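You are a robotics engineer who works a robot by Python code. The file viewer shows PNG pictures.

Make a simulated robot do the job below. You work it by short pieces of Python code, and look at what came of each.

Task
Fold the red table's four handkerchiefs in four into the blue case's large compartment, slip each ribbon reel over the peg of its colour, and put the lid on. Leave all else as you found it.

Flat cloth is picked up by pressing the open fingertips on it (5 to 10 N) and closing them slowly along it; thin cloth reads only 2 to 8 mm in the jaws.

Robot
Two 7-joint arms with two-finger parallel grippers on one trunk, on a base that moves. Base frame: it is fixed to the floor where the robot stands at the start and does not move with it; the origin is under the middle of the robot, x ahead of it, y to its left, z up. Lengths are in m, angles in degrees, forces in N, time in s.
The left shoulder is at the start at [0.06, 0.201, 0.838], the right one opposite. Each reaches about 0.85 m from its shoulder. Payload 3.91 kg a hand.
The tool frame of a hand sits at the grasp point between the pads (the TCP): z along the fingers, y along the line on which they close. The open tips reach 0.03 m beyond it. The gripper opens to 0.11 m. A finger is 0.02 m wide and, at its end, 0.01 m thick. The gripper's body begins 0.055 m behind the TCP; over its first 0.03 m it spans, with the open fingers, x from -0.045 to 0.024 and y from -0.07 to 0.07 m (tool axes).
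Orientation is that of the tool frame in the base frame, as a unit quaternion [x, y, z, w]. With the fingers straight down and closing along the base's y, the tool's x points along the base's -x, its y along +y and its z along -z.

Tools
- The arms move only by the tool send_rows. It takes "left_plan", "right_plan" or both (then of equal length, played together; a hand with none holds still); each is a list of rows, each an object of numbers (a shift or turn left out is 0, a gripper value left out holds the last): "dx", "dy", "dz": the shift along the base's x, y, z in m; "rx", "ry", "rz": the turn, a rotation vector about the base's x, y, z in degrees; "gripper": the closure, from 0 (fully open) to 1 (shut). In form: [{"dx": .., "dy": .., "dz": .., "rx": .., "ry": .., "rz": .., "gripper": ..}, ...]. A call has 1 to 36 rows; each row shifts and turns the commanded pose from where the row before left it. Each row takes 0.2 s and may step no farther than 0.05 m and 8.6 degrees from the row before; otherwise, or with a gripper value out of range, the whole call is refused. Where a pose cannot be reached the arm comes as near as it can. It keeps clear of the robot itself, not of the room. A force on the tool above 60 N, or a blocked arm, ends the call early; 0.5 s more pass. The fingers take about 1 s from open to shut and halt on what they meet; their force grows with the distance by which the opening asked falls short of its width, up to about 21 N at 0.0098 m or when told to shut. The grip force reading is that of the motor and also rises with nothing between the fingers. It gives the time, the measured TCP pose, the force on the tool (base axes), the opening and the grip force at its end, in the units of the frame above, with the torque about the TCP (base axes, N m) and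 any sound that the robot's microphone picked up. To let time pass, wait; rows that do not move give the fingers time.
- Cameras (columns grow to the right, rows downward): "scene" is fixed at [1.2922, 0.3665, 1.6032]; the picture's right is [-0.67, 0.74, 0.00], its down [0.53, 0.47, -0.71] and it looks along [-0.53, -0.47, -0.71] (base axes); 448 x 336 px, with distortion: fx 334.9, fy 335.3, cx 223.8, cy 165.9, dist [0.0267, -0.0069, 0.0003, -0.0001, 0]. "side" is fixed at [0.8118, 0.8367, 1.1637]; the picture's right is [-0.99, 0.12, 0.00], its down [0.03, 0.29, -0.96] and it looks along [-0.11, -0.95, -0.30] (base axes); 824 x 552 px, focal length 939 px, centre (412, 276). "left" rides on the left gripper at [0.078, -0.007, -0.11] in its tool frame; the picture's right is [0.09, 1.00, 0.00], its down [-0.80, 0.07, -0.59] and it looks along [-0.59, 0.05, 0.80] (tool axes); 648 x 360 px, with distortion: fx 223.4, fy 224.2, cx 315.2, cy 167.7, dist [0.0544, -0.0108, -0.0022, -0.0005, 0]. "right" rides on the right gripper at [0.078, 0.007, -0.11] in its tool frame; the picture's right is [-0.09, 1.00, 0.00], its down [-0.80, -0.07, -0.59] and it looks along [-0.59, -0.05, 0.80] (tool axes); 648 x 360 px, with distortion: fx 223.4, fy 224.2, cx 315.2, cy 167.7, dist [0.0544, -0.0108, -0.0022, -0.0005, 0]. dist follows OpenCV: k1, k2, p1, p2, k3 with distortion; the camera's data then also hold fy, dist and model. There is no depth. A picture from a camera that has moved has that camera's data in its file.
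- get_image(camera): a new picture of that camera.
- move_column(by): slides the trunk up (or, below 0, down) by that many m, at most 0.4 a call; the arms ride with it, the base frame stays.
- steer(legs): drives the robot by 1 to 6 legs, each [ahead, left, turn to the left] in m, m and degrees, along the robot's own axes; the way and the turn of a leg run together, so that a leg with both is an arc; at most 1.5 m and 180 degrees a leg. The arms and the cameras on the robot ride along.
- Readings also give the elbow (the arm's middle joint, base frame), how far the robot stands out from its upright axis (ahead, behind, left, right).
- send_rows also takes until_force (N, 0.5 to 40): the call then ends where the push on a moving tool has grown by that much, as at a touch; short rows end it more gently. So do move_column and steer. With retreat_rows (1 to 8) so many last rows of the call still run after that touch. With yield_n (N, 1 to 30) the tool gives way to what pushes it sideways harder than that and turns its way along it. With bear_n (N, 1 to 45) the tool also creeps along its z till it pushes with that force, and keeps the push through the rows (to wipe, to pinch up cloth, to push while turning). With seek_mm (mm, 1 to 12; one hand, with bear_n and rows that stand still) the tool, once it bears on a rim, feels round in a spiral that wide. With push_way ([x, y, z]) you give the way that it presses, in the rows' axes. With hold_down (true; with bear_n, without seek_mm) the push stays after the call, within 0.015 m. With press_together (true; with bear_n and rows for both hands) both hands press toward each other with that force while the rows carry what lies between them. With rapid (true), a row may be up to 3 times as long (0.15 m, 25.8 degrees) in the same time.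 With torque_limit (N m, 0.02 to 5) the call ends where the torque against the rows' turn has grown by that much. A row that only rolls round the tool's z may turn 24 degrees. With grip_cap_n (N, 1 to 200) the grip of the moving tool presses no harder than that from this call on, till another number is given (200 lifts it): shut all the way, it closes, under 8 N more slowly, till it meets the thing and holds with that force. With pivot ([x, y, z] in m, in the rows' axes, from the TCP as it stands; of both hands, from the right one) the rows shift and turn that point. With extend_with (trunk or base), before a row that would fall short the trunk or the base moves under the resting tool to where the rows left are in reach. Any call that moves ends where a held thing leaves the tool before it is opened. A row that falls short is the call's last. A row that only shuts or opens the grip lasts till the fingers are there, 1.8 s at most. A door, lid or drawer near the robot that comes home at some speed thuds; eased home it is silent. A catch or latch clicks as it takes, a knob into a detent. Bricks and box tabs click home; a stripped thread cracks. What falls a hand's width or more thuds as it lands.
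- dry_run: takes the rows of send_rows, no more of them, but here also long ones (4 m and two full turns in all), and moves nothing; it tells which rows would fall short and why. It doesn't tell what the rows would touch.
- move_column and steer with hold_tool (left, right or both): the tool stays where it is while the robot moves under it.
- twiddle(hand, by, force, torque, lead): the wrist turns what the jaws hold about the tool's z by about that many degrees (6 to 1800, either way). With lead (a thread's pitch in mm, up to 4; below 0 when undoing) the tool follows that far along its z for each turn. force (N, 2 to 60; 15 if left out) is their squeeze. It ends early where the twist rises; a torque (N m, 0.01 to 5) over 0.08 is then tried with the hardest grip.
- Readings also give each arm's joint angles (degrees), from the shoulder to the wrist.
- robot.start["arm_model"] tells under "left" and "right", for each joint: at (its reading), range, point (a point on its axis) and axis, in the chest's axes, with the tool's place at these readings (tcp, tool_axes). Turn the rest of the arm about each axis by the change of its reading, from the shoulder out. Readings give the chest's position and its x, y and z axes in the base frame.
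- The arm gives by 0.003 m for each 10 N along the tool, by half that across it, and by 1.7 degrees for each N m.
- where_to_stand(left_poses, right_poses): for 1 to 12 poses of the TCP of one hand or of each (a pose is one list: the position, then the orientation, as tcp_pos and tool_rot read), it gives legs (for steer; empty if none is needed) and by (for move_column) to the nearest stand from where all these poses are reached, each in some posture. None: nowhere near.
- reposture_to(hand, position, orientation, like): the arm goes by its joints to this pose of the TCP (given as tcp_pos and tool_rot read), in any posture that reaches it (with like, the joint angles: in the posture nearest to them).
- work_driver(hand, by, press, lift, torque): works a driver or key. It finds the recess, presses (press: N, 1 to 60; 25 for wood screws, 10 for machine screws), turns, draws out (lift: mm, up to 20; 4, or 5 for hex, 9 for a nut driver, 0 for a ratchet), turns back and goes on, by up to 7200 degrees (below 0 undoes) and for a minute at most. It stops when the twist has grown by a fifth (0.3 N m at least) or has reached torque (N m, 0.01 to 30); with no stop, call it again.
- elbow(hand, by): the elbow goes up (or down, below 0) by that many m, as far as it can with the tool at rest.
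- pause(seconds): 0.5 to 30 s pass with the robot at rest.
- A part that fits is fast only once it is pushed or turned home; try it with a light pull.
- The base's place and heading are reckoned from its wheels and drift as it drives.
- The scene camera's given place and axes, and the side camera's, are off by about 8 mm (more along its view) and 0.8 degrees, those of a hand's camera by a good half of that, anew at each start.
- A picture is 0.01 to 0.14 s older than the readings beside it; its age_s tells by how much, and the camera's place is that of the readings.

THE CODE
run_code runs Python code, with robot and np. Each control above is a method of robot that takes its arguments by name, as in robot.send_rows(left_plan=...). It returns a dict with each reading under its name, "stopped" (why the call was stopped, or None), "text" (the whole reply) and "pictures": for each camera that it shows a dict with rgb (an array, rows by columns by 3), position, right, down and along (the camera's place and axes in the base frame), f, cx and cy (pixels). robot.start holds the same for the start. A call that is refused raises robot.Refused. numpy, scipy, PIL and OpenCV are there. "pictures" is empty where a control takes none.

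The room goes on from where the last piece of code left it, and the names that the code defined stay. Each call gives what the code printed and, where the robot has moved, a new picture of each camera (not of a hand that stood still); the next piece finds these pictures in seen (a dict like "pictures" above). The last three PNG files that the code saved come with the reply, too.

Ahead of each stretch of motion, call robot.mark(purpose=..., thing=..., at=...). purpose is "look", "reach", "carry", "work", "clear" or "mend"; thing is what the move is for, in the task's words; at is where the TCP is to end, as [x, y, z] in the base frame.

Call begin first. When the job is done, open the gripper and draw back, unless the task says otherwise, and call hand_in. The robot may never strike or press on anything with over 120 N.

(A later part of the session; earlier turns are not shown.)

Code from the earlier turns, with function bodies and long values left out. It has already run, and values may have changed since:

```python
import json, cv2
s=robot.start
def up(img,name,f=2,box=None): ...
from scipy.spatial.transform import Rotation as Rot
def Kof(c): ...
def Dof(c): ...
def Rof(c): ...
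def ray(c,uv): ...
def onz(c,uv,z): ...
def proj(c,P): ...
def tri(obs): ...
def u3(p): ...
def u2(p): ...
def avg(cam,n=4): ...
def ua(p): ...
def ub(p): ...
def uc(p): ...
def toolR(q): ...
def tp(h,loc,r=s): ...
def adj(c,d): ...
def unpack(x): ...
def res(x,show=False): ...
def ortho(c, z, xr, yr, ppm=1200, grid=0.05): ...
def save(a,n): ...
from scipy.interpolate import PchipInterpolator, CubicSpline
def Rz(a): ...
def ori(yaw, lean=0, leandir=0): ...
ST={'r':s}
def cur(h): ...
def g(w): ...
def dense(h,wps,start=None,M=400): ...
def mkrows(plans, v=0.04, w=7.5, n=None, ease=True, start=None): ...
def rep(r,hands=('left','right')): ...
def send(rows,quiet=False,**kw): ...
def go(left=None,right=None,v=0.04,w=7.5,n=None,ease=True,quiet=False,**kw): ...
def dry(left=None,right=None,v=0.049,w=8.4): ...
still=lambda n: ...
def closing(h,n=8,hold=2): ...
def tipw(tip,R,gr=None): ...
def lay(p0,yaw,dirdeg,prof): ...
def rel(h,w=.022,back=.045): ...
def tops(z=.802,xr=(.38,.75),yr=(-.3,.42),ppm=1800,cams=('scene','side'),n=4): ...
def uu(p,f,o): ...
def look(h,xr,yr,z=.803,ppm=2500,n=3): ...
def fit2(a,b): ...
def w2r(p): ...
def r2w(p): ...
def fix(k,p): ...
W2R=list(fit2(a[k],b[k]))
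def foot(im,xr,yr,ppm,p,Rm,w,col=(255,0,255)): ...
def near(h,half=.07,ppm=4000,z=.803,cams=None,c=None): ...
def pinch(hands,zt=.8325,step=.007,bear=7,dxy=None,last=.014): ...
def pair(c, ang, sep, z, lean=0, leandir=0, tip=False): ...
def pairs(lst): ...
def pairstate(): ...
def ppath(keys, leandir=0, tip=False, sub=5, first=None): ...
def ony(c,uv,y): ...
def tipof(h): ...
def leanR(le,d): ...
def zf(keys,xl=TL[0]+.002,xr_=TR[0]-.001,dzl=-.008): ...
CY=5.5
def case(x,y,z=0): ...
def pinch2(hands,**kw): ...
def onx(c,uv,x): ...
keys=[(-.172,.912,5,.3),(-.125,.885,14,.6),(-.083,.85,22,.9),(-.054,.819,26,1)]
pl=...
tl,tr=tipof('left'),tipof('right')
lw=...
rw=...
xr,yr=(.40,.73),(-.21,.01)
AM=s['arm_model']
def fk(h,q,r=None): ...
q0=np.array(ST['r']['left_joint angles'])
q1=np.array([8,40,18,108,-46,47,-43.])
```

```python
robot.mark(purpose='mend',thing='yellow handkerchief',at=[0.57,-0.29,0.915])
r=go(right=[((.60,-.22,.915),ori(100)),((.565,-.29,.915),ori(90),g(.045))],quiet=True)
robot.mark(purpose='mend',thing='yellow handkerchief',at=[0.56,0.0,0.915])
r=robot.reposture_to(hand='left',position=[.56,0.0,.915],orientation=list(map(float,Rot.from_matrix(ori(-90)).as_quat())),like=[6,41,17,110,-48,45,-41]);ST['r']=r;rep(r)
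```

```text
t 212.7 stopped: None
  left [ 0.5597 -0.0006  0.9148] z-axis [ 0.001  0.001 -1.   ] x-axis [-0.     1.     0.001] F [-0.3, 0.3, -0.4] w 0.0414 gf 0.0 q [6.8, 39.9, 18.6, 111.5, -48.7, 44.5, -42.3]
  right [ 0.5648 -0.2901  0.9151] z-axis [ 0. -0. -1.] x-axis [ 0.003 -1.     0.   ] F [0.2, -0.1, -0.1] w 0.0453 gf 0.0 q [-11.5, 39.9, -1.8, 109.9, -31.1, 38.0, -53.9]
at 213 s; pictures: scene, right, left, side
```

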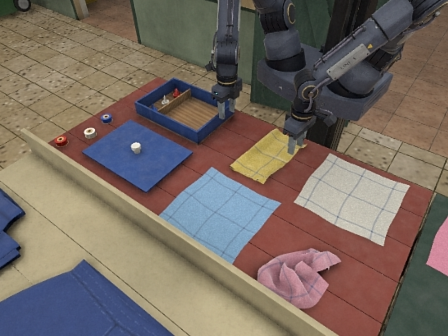

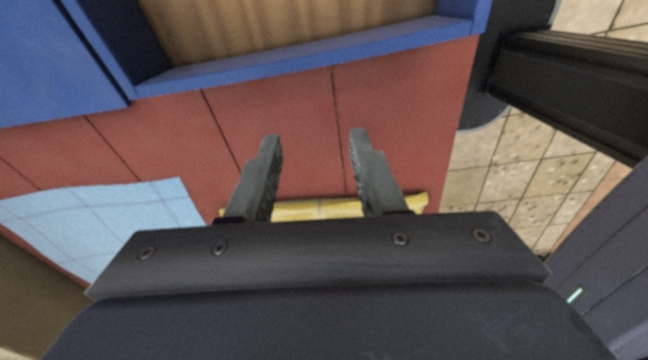

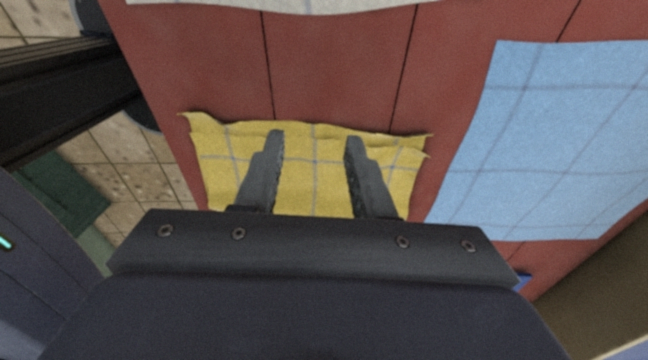

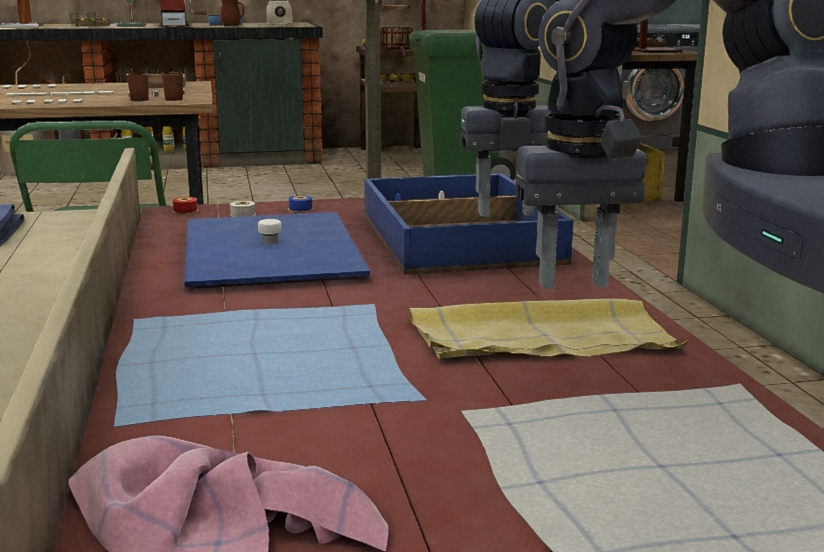

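```python
def ok(**pl):
    r=dry(**pl);return 'every row is in reach' in r['text']
lw=[((.56,-.018,.88),ori(-88),g(.045)),((.559,-.027,.845),ori(-87),g(.045))]
rw=[((.565,-.19,.895),ori(91)),((.565,-.143,.852),ori(93))]
robot.mark(purpose='reach',thing='yellow handkerchief',at=[0.559,-0.027,0.845])
if ok(left=lw,right=rw): r=go(left=lw,right=rw,v=.03)
save(np.concatenate([near('left',half=.06,ppm=5000),near('right',half=.06,ppm=5000)],1),'t1.png')
```

```text
every row is in reach
t 214.5 stopped: None
  left [ 0.5588 -0.0265  0.8455] z-axis [ 0.    -0.006 -1.   ] x-axis [-0.051  0.999 -0.006] F [0.2, 0.6, 0.0] w 0.0444 gf 0.0 q [1.3, 51.1, 11.5, 109.9, -56.0, 35.3, -30.3]
  right [ 0.5649 -0.1427  0.8523] z-axis [-0.004 -0.002 -1.   ] x-axis [ 0.048 -0.999  0.001] F [0.2, -0.2, 0.0] w 0.0453 gf 0.0 q [-26.8, 60.0, -0.6, 97.6, -30.8, 35.8, -39.0]
   ["left joints allow a turn about the tool's z of: [150.0, -150.0]", "right joints allow a turn about the tool's z of: [150.0, -160.0]"]
at 214 s; pictures: scene, right, left, side, t1.png
```

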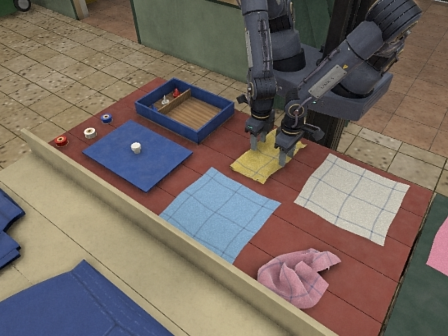

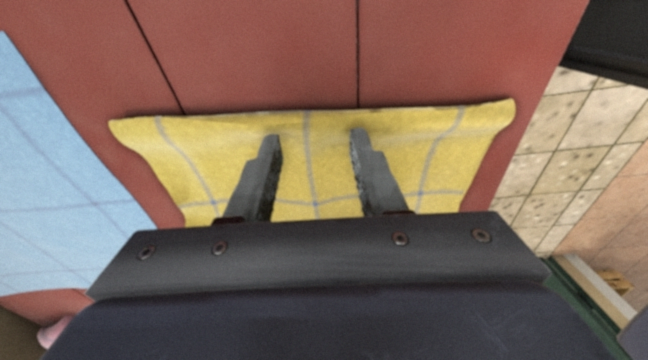

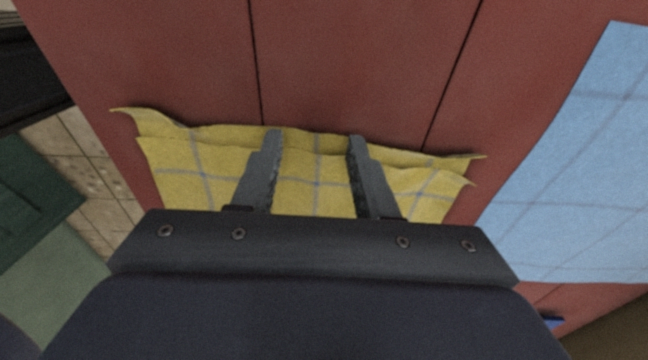

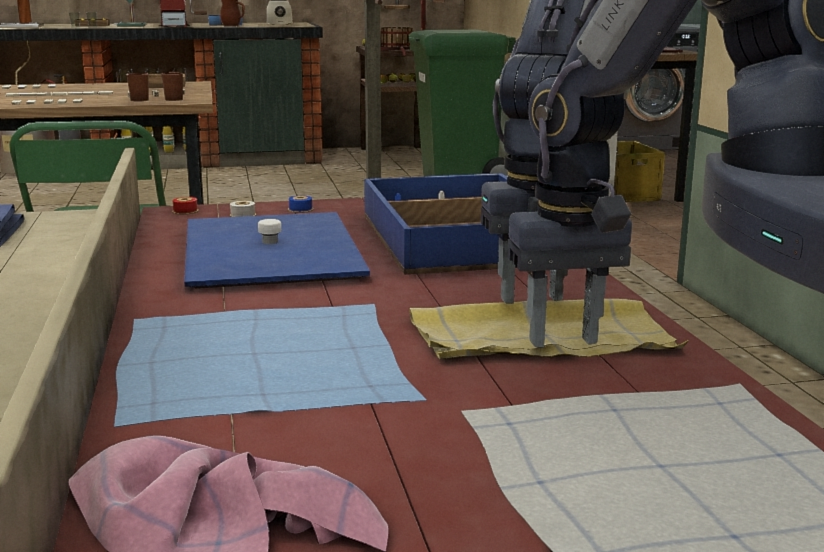

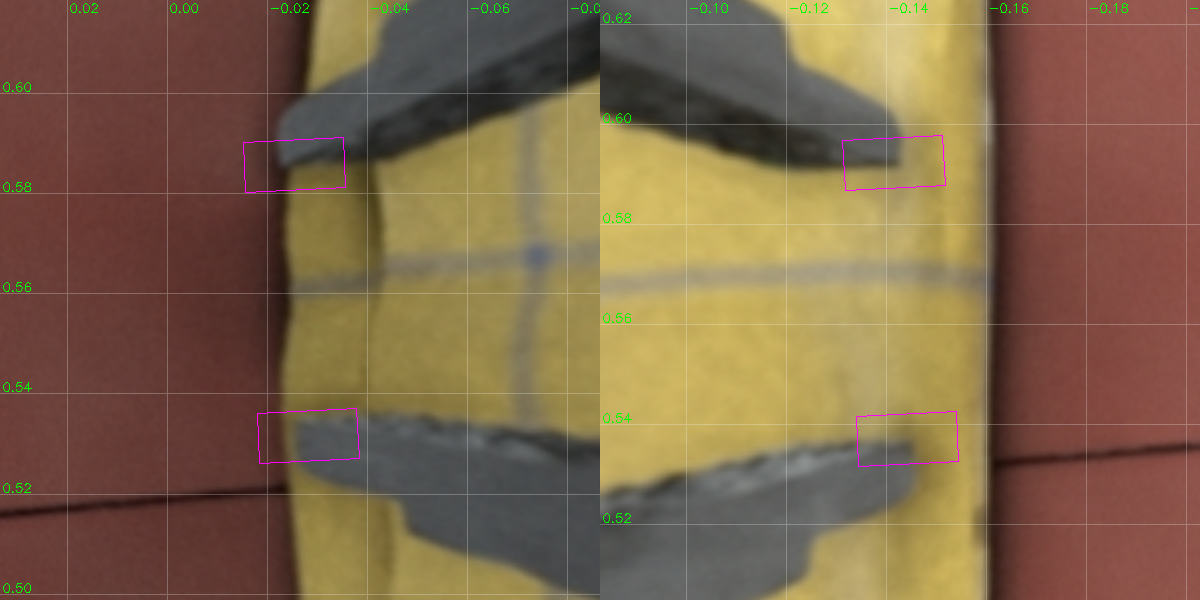

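```python
robot.mark(purpose='work',thing='yellow handkerchief',at=[0.561,-0.027,0.832])
r=pinch2(['left','right'],zt=.832,step=.006,dxy={'left':(.002,-.0005),'right':(.003,-.001)})
save(np.concatenate([cv2.resize(avg(k,2)['rgb'][70:220,200:440],None,fx=4,fy=4,interpolation=cv2.INTER_CUBIC) for k in('left','right')],0),'t1.png')
up(avg('side',2)['rgb'],'t2.png',6,(400,275,690,385))
```

```text
t 218.6 stopped: None
  left [ 0.5618 -0.0281  0.8313] z-axis [ 0.    -0.008 -1.   ] x-axis [-0.048  0.999 -0.008] F [0.8, -0.5, 7.2] w 0.0018 gf 20.5 q [1.2, 53.5, 10.3, 108.7, -57.1, 33.7, -29.8]
  right [ 0.5686 -0.1432  0.8322] z-axis [ 0.    -0.003 -1.   ] x-axis [ 0.048 -0.999  0.003] F [0.6, -0.5, 7.5] w 0.0015 gf 21.3 q [-26.2, 63.1, -1.4, 96.2, -31.5, 33.6, -38.7]
   ["left joints allow a turn about the tool's z of: [150.0, -150.0]", "right joints allow a turn about the tool's z of: [150.0, -160.0]"]
at 219 s; pictures: scene, right, left, side, t1.png, t2.png
```

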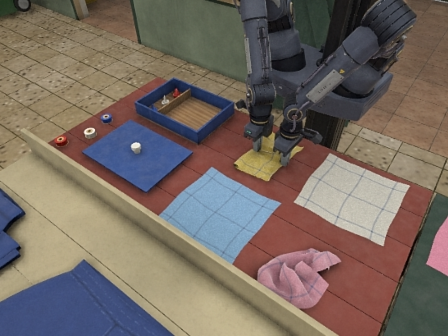

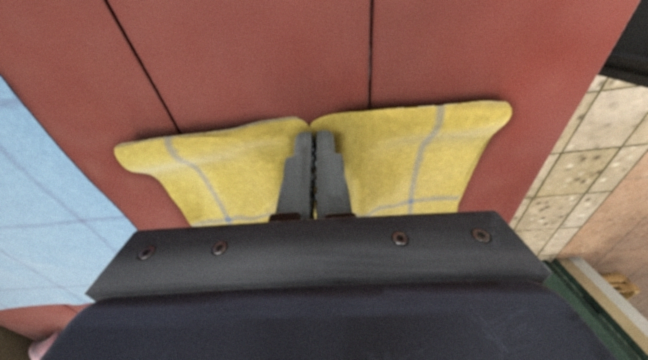

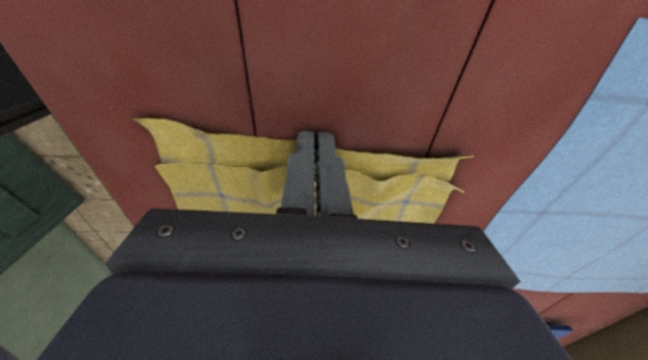

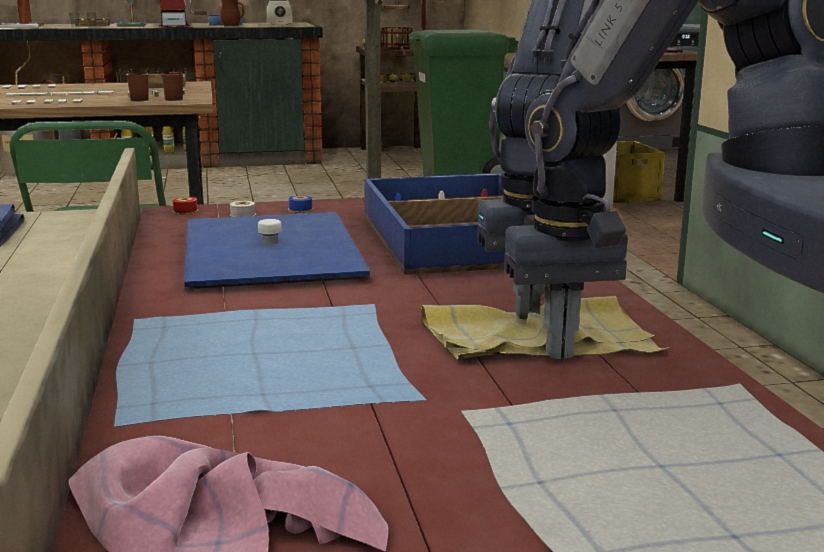

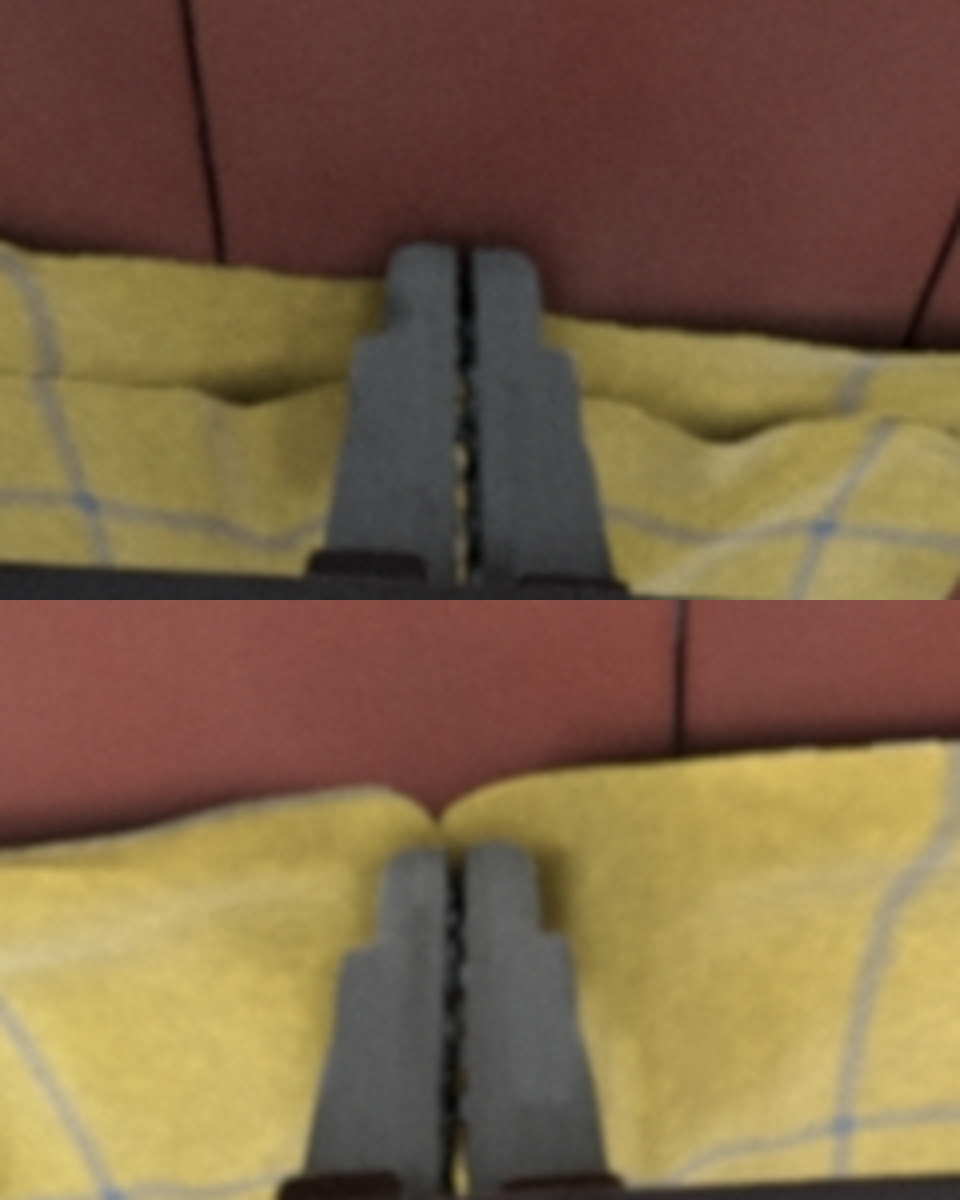

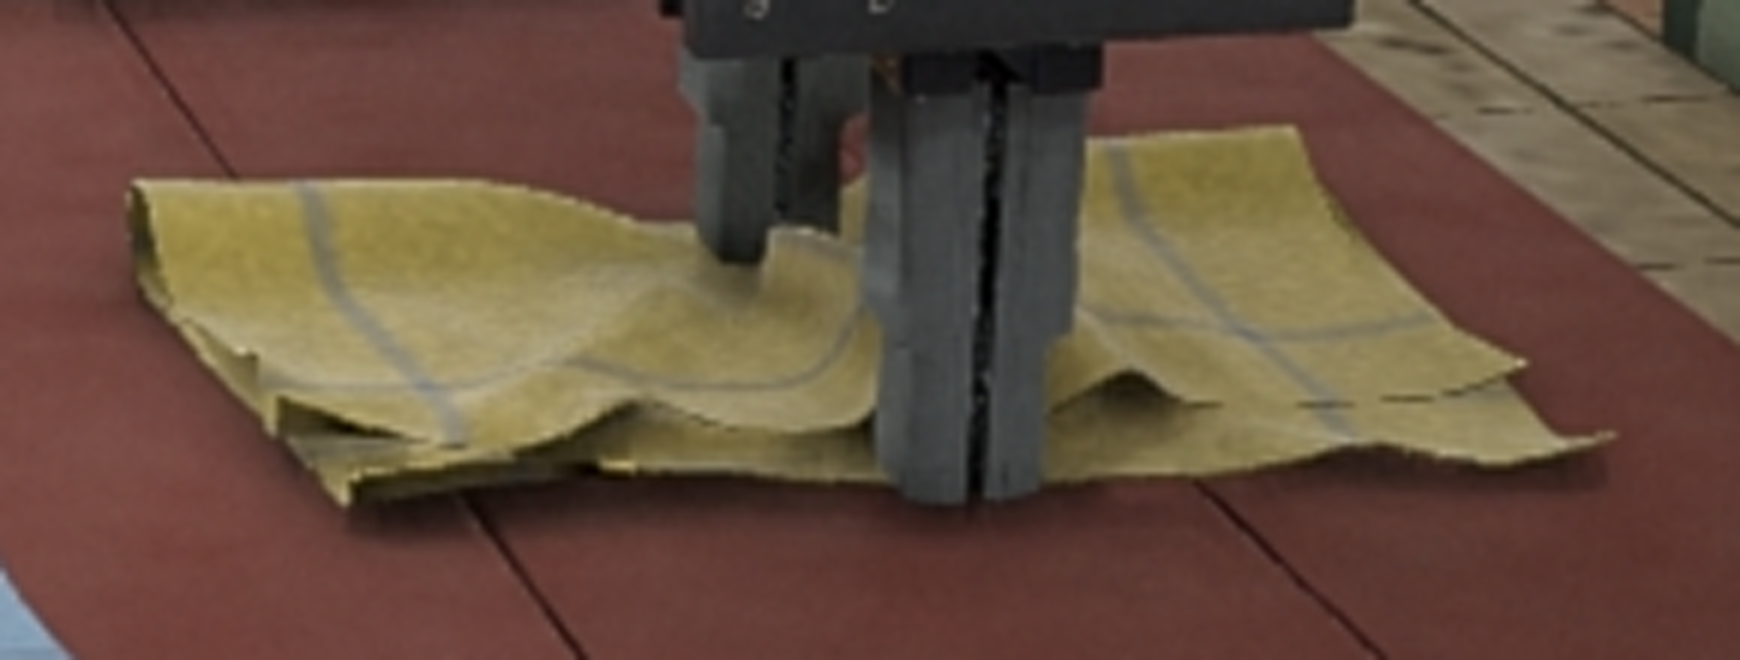

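```python
robot.mark(purpose='carry',thing='yellow handkerchief',at=[0.562,-0.029,0.88])
r=go(left=[((.5618,-.0285,.88),)],right=[((.5686,-.1425,.88),)],v=.01)
up(avg('side',2)['rgb'],'t2.png',6,(400,255,690,385))
```

```text
t 220.5 stopped: None
  left [ 0.5609 -0.0278  0.8776] z-axis [-0.001 -0.004 -1.   ] x-axis [-0.048  0.999 -0.004] F [0.2, 0.3, -0.5] w 0.0018 gf 21.3 q [1.9, 46.8, 14.5, 110.1, -51.6, 39.7, -33.8]
  right [ 0.5685 -0.143   0.878 ] z-axis [-0.001 -0.001 -1.   ] x-axis [ 0.048 -0.999  0.001] F [0.4, -0.1, -0.3] w 0.0015 gf 20.8 q [-26.6, 56.7, 0.7, 97.5, -29.9, 39.2, -40.0]
   ["left joints allow a turn about the tool's z of: [150.0, -150.0]", "right joints allow a turn about the tool's z of: [150.0, -150.0]"]
at 221 s; pictures: scene, right, left, side, t2.png
```

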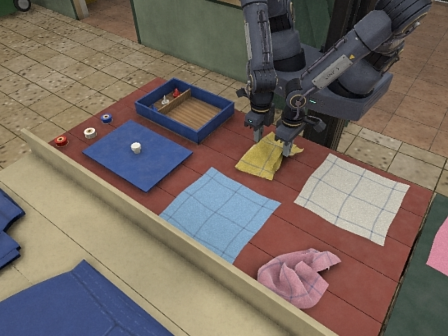

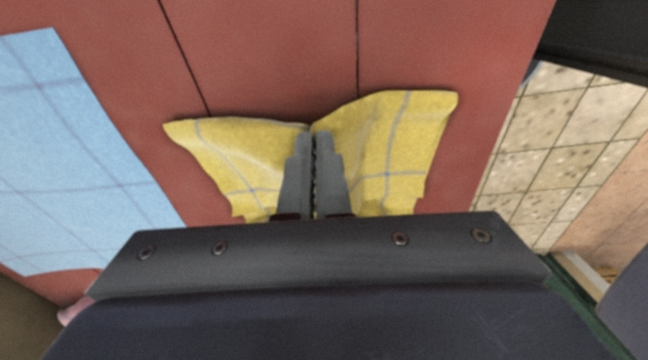

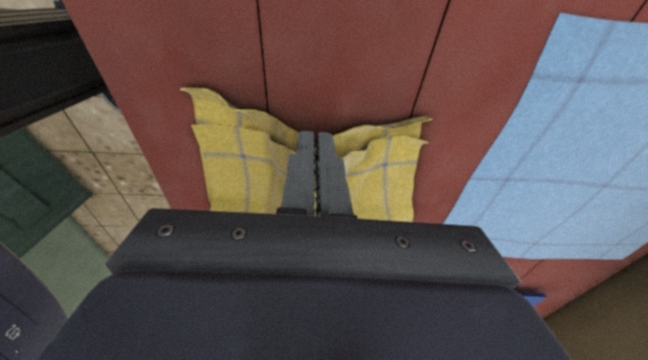

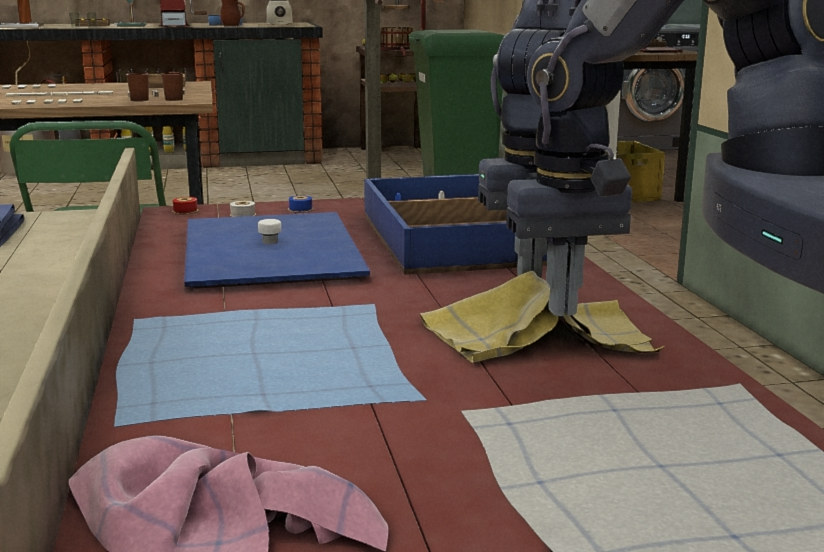

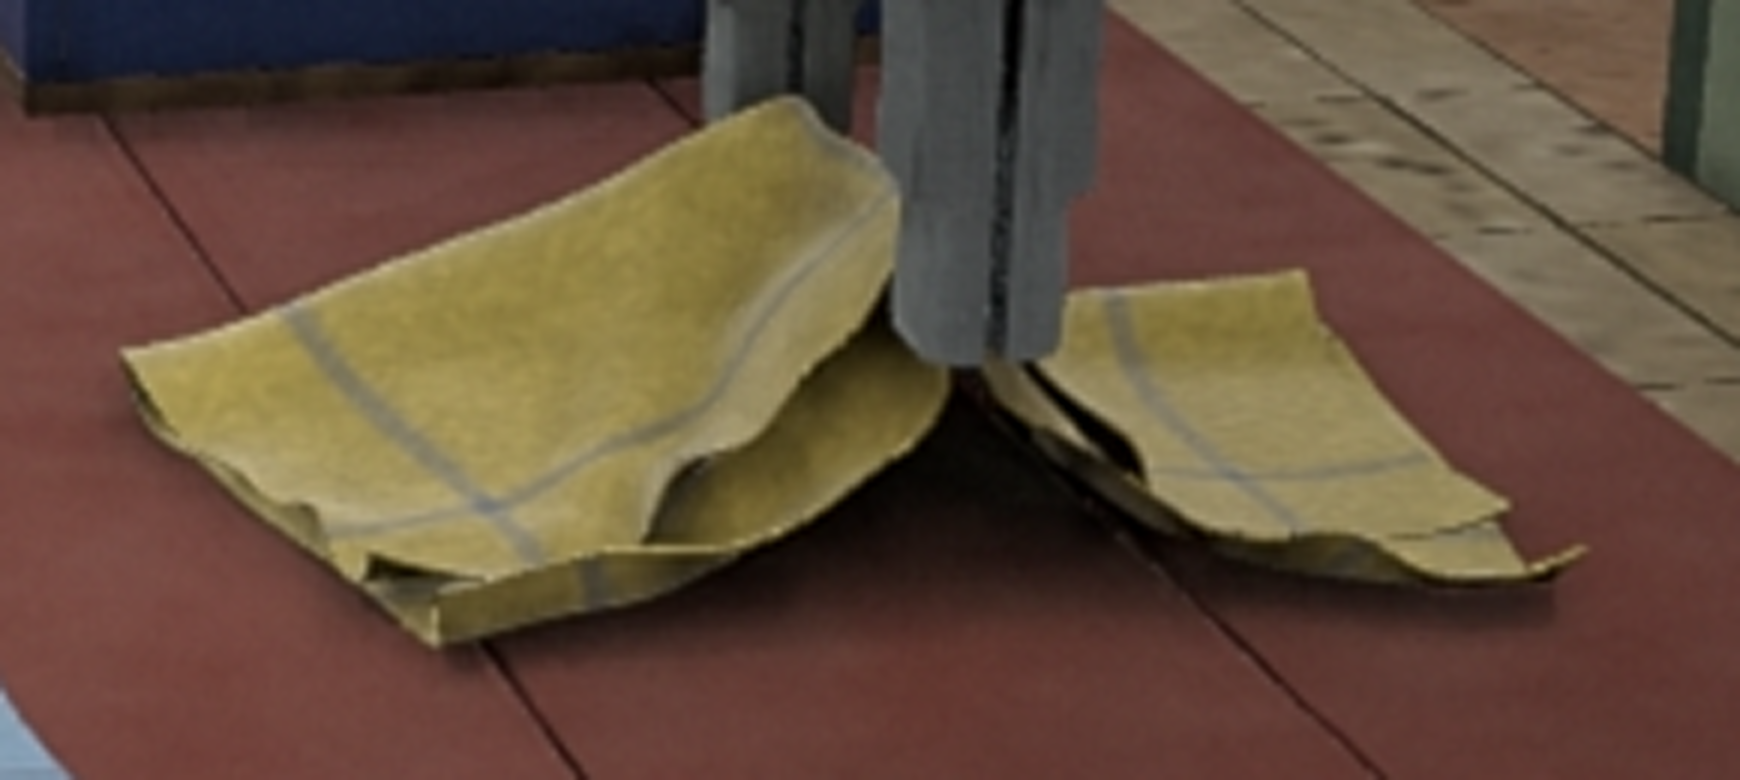

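```python
print(pairstate(),W2R)
CYr=CY+np.degrees(np.arctan2(W2R[0][1,0],W2R[0][0,0]))
c0,a0,s0,z0=pairstate()
def cp(x,y): return tuple(case(x,y)[:2])
def ppath2(keys,leandir,sub=5,yawoff=(0,0)):
    Kk=np.array(keys,float)
    d=np.sqrt((np.diff(Kk[:,[0,1,4]],axis=0)**2).sum(1)+(np.diff(Kk[:,2])*.002)**2+(np.diff(Kk[:,3])/2)**2)+1e-4
    T=np.r_[0,np.cumsum(d)];f=PchipInterpolator(T,Kk)
    ts=np.concatenate([np.linspace(T[i],T[i+1],sub+1)[1:] for i in range(len(T)-1)])
    o=[pair(k[:2],k[2],k[3],k[4],k[5],leandir,True) for k in f(ts)]
    return dict(left=[x[0] for x in o],right=[x[1] for x in o])
YC=0.035
k0=(*c0,a0,s0,z0-.03,0)
keys=[k0,(c0[0],c0[1]-.003,a0,s0,.93,0),(c0[0]+.02,c0[1]-.08,a0,s0,1.0,4),(*cp(.06,YC+.10),CYr,s0,1.005,12),(*cp(.082,YC),CYr,s0,.985,15)]
pl=ppath2(keys,180+CYr)
pl2=ppath2([keys[-1],(*cp(.08,YC),CYr,s0,.925,15),(*cp(.03,YC),CYr,s0,.895,17),(*cp(-.047,YC),CYr,s0,.826,20)],180+CYr,sub=2)
dry(left=pl['left'][4::5]+pl2['left'],right=pl['right'][4::5]+pl2['right'])
```

```text
(array([ 0.5647, -0.0854]), 3.774460335292997, 0.11545042225994671, 0.8778) [array([[ 1.    ,  0.0051,  0.    ],
       [-0.0051,  1.    , -0.    ],
       [-0.    ,  0.    ,  1.    ]]), array([ 0.004 , -0.0015,  0.    ])]
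every row is in reach
at 221 s; pictures: scene, side
```

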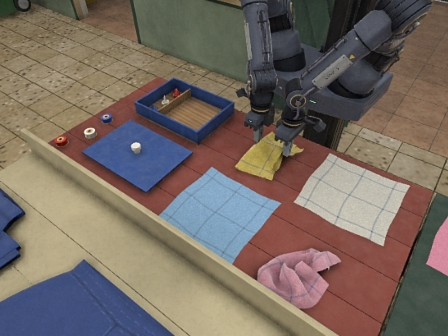

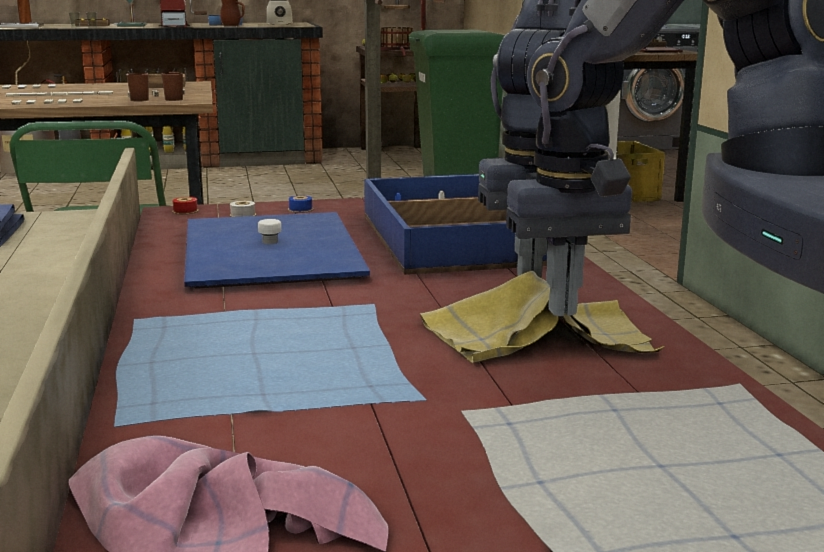

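```python
s1=s0-.002
keys=[k0,(c0[0],c0[1]-.003,a0,s1,.93,0),(c0[0]+.02,c0[1]-.08,a0,s1,1.0,4),(*cp(.06,YC+.10),CYr,s1,1.005,12),(*cp(.078,YC),CYr,s1,.99,15)]
pl=ppath2(keys,180+CYr)
robot.mark(purpose='carry',thing='yellow handkerchief',at=list(map(float,pl['left'][-1][0])))
r=go(**pl,v=.02)
up(avg('side',2)['rgb'],'t2.png',6,(360,70,560,270));up(avg('scene',3)['rgb'],'t1.png',10,(130,50,250,150))
```

```text
t 226.9 stopped: None
  left [ 0.65   -0.3915  1.0189] z-axis [ 0.259  0.025 -0.966] x-axis [-0.097  0.995  0.   ] F [-0.2, 0.3, 0.1] w 0.0018 gf 21.2 q [-41.9, 75.4, 19.5, 42.4, -46.3, 75.5, -21.9]
  right [ 0.6599 -0.5046  1.0187] z-axis [ 0.257  0.024 -0.966] x-axis [ 0.095 -0.995  0.001] F [0.2, -0.3, 0.3] w 0.0015 gf 20.6 q [16.3, 26.1, 2.5, 92.4, -21.8, 43.8, -98.9]
   ["left joints allow a turn about the tool's z of: [150.0, -150.0]", "right joints allow a turn about the tool's z of: [150.0, -90.0]"]
at 227 s; pictures: scene, right, left, side, t2.png, t1.png
```

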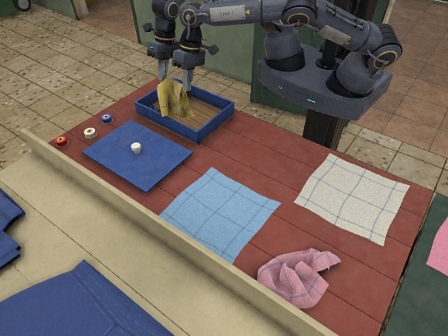

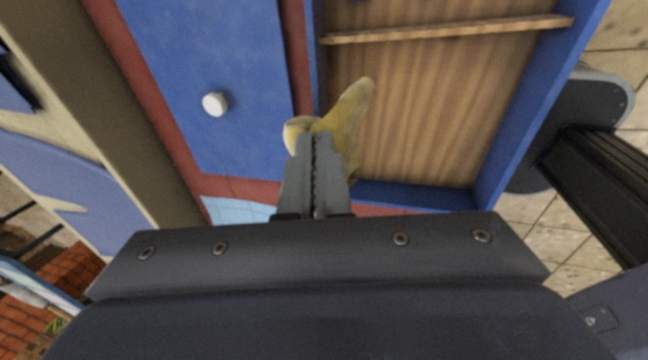

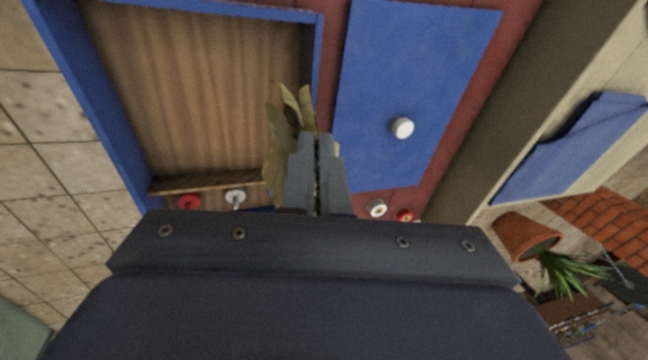

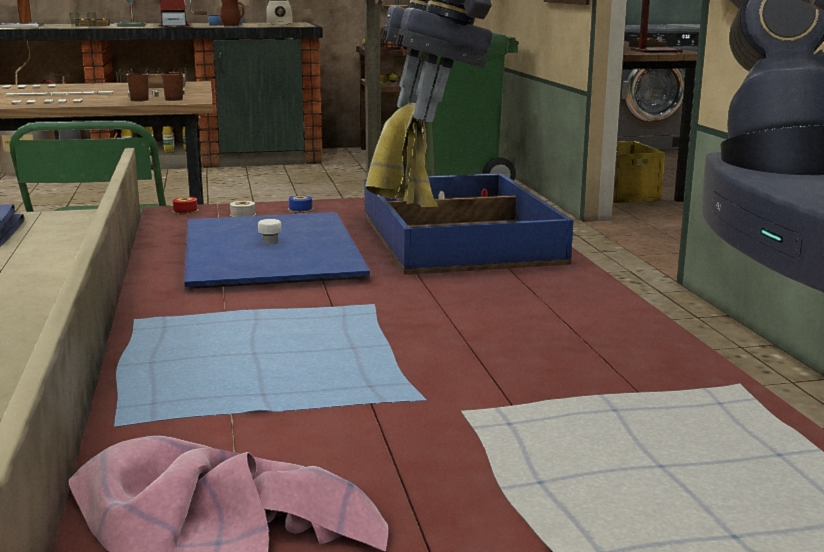

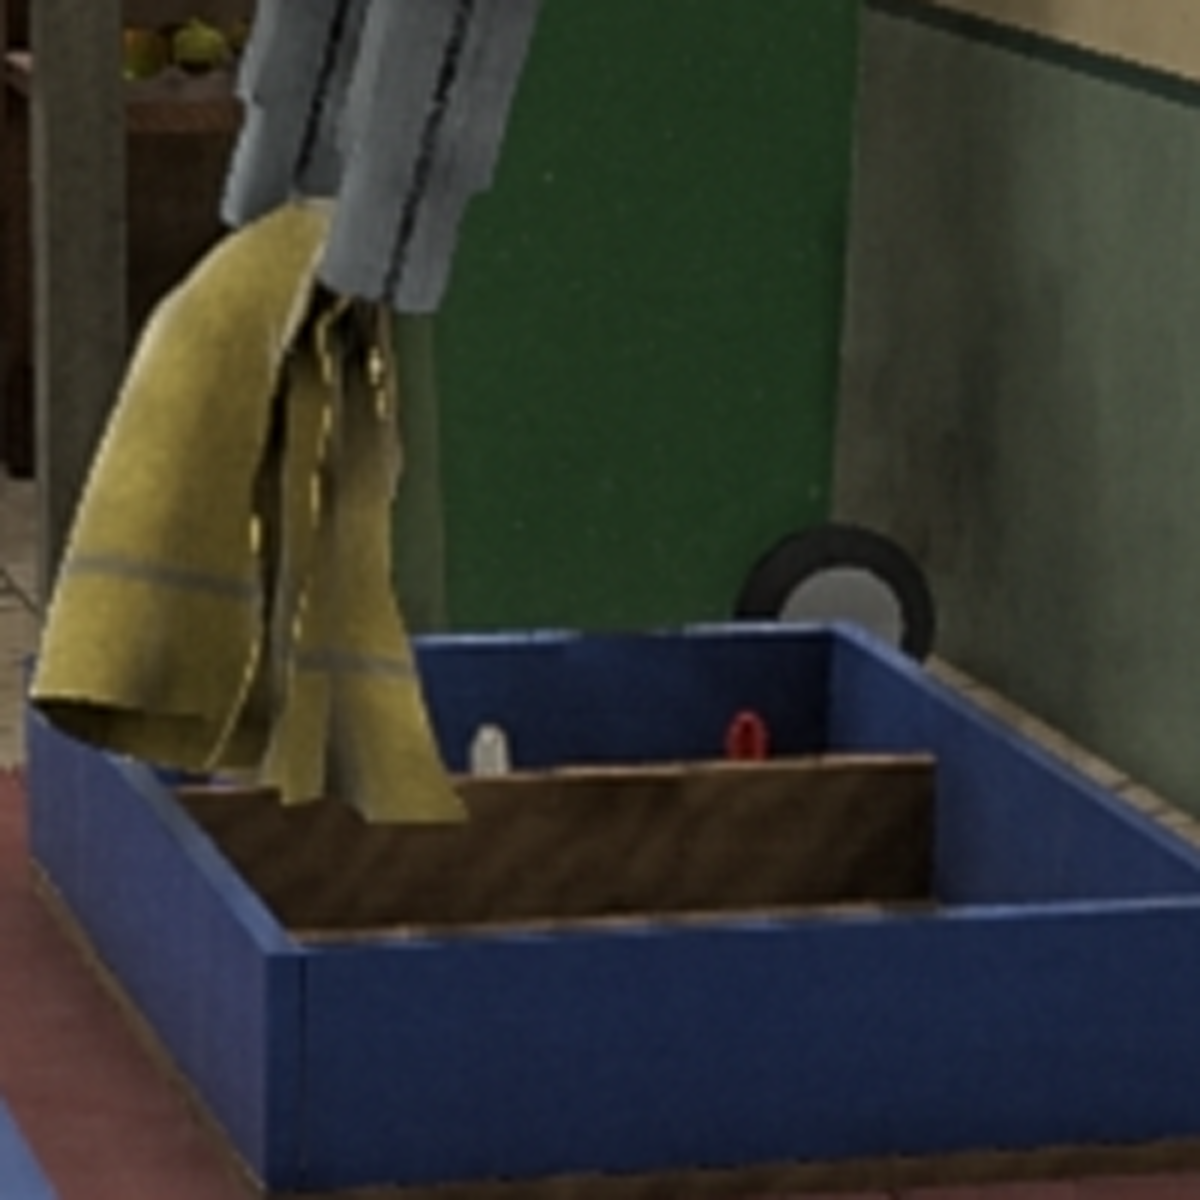

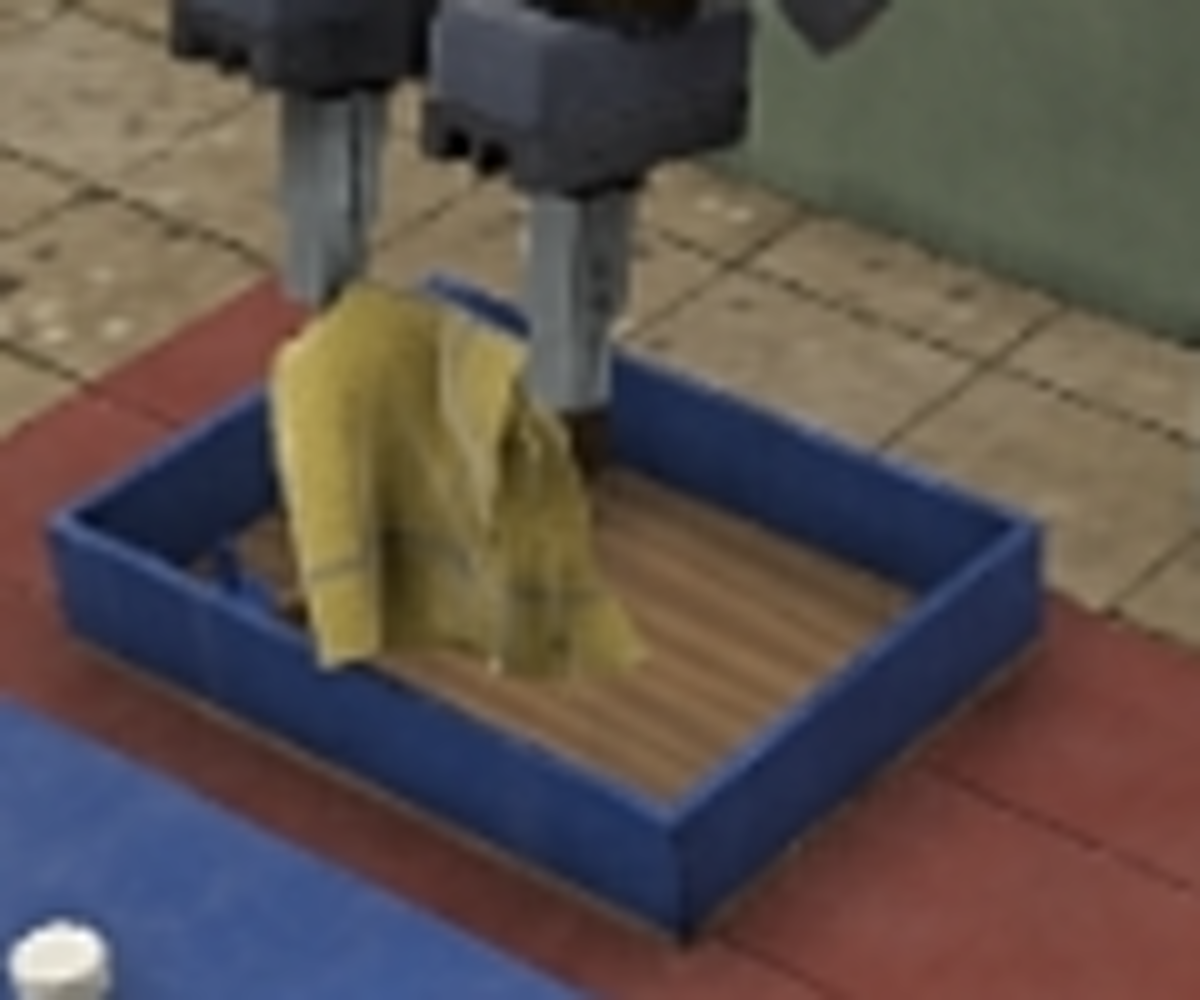

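```python
def laykeys(yc,sep,x0=.078,z0=.99,zc=.925,x1=-.058,z1=.826):
    return [(*cp(x0,yc),CYr,sep,z0,15),(*cp(x0-.006,yc),CYr,sep,zc+.005,15),(*cp(x0-.03,yc),CYr,sep,zc-.016,16),(*cp(x0*.45+x1*.55,yc),CYr,sep,zc*.56+z1*.44,18),(*cp(x1+.022,yc),CYr,sep,z1+.024,20),(*cp(x1,yc),CYr,sep,z1,21)]
pl=ppath2(laykeys(YC,s1),180+CYr,sub=3)
robot.mark(purpose='carry',thing='yellow handkerchief',at=list(map(float,pl['left'][-1][0])))
r=go(**pl,v=.013)
up(avg('scene',3)['rgb'],'t1.png',10,(130,50,250,150))
```

```text
t 231.7 stopped: None
  left [ 0.511  -0.4049  0.8547] z-axis [ 0.354  0.031 -0.935] x-axis [-0.09   0.996 -0.001] F [-0.7, -0.2, 0.8] w 0.0018 gf 20.9 q [-52.3, 79.9, 11.2, 73.6, -57.7, 50.1, 13.8]
  right [ 0.5209 -0.518   0.8546] z-axis [ 0.356  0.031 -0.934] x-axis [ 0.088 -0.996  0.   ] F [0.5, -0.2, 0.5] w 0.0015 gf 21.0 q [28.2, 32.8, -8.5, 123.7, -31.4, -4.3, -101.0]
   ["left joints allow a turn about the tool's z of: [160.0, -150.0]", "right joints allow a turn about the tool's z of: [150.0, -130.0]"]
at 232 s; pictures: scene, right, left, side, t1.png
```

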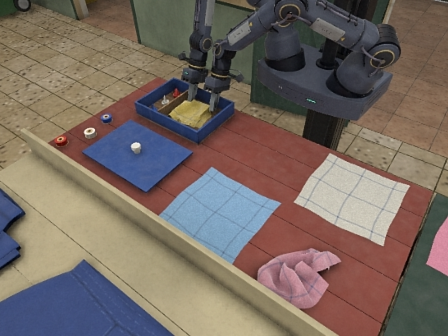

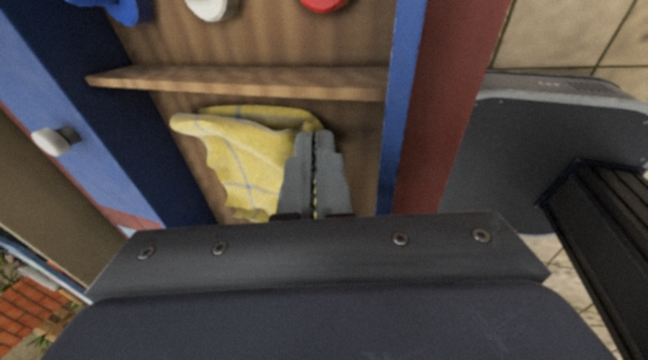

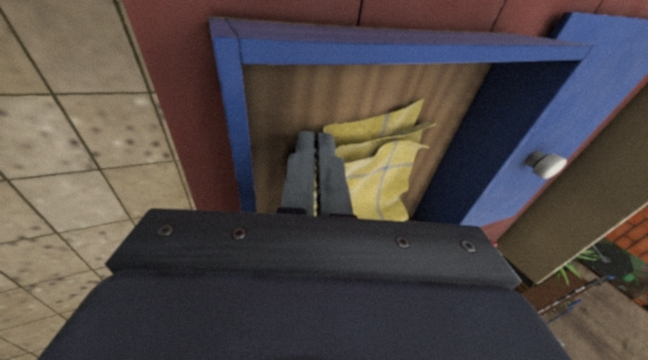

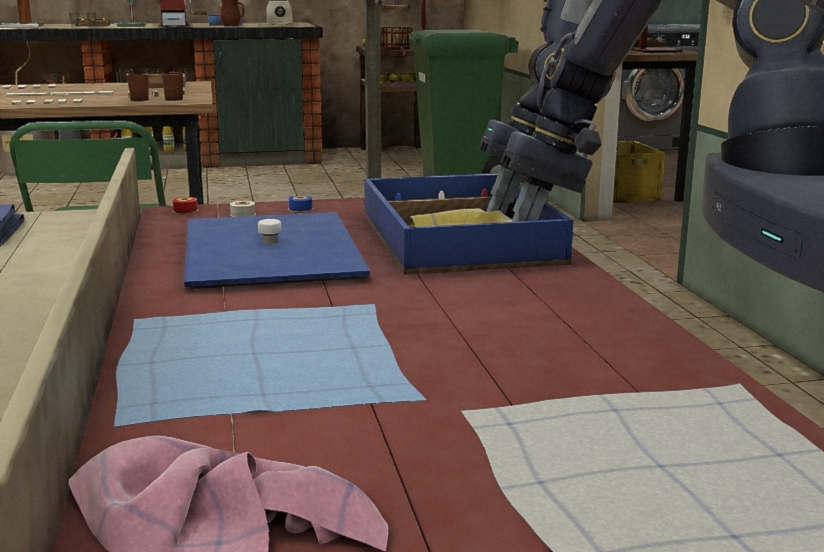

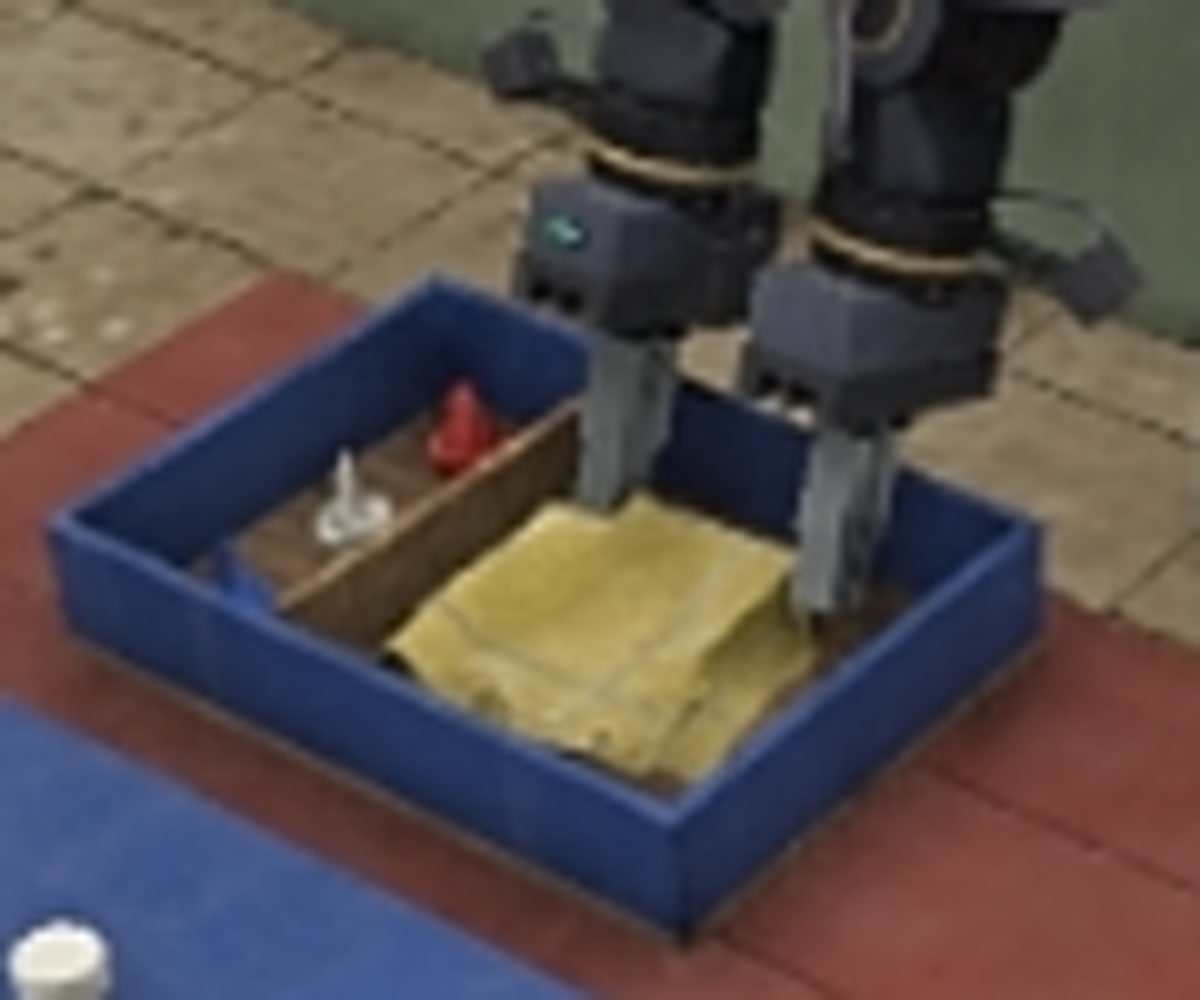

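```python
def relcase(w=.018,dz=-.005,zup=.93):
    r=send({h:[dict(dx=-.003,dz=dz),dict(gripper=g(w))] for h in('left','right')},quiet=True)
    c0,a0,s0,z0=pairstate();tl,tr=tipof('left'),tipof('right');m=(tl+tr)/2;d=-cur('left')[1][:,2]
    k1=m+d*.032
    keys=[(m[0],m[1],a0,s0,m[2],21),(k1[0],k1[1],a0,s0,k1[2],19),(k1[0]+.012,k1[1],a0,s0,k1[2]+.03,10),(k1[0]+.04,k1[1]+.003,a0,s0,zup,3)]
    return go(**ppath2(keys,180+CYr,sub=3),v=.02)
robot.mark(purpose='clear',thing='yellow handkerchief',at=[0.55,-0.40,0.96])
r=relcase()
def casetop(k,z=.815,ppm=2200):
    c=case(0,.0);return ortho(fix(k,avg(k,3)),z,(c[0]-.135,c[0]+.135),(c[1]-.09,c[1]+.17),ppm)
save(np.concatenate([casetop(k) for k in('left','right','scene')],1),'t1.png')
up(avg('side',2)['rgb'],'t2.png',6,(360,160,590,280))
```

```text
t 234.7 stopped: None
  left [ 0.5466 -0.4026  0.9597] z-axis [ 0.047 -0.002 -0.999] x-axis [-0.09   0.996 -0.006] F [0.0, 0.2, -0.1] w 0.0177 gf 0.2 q [-40.6, 74.3, 24.7, 59.4, -41.3, 69.8, -12.3]
  right [ 0.5562 -0.5153  0.9592] z-axis [ 0.059  0.008 -0.998] x-axis [ 0.093 -0.996 -0.003] F [0.1, -0.2, 0.0] w 0.0186 gf 0.1 q [19.1, 23.3, -2.0, 107.3, -24.8, 41.6, -99.2]
   ["left joints allow a turn about the tool's z of: [160.0, -150.0]", "right joints allow a turn about the tool's z of: [150.0, -80.0]"]
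at 235 s; pictures: scene, right, left, side, t1.png, t2.png
```

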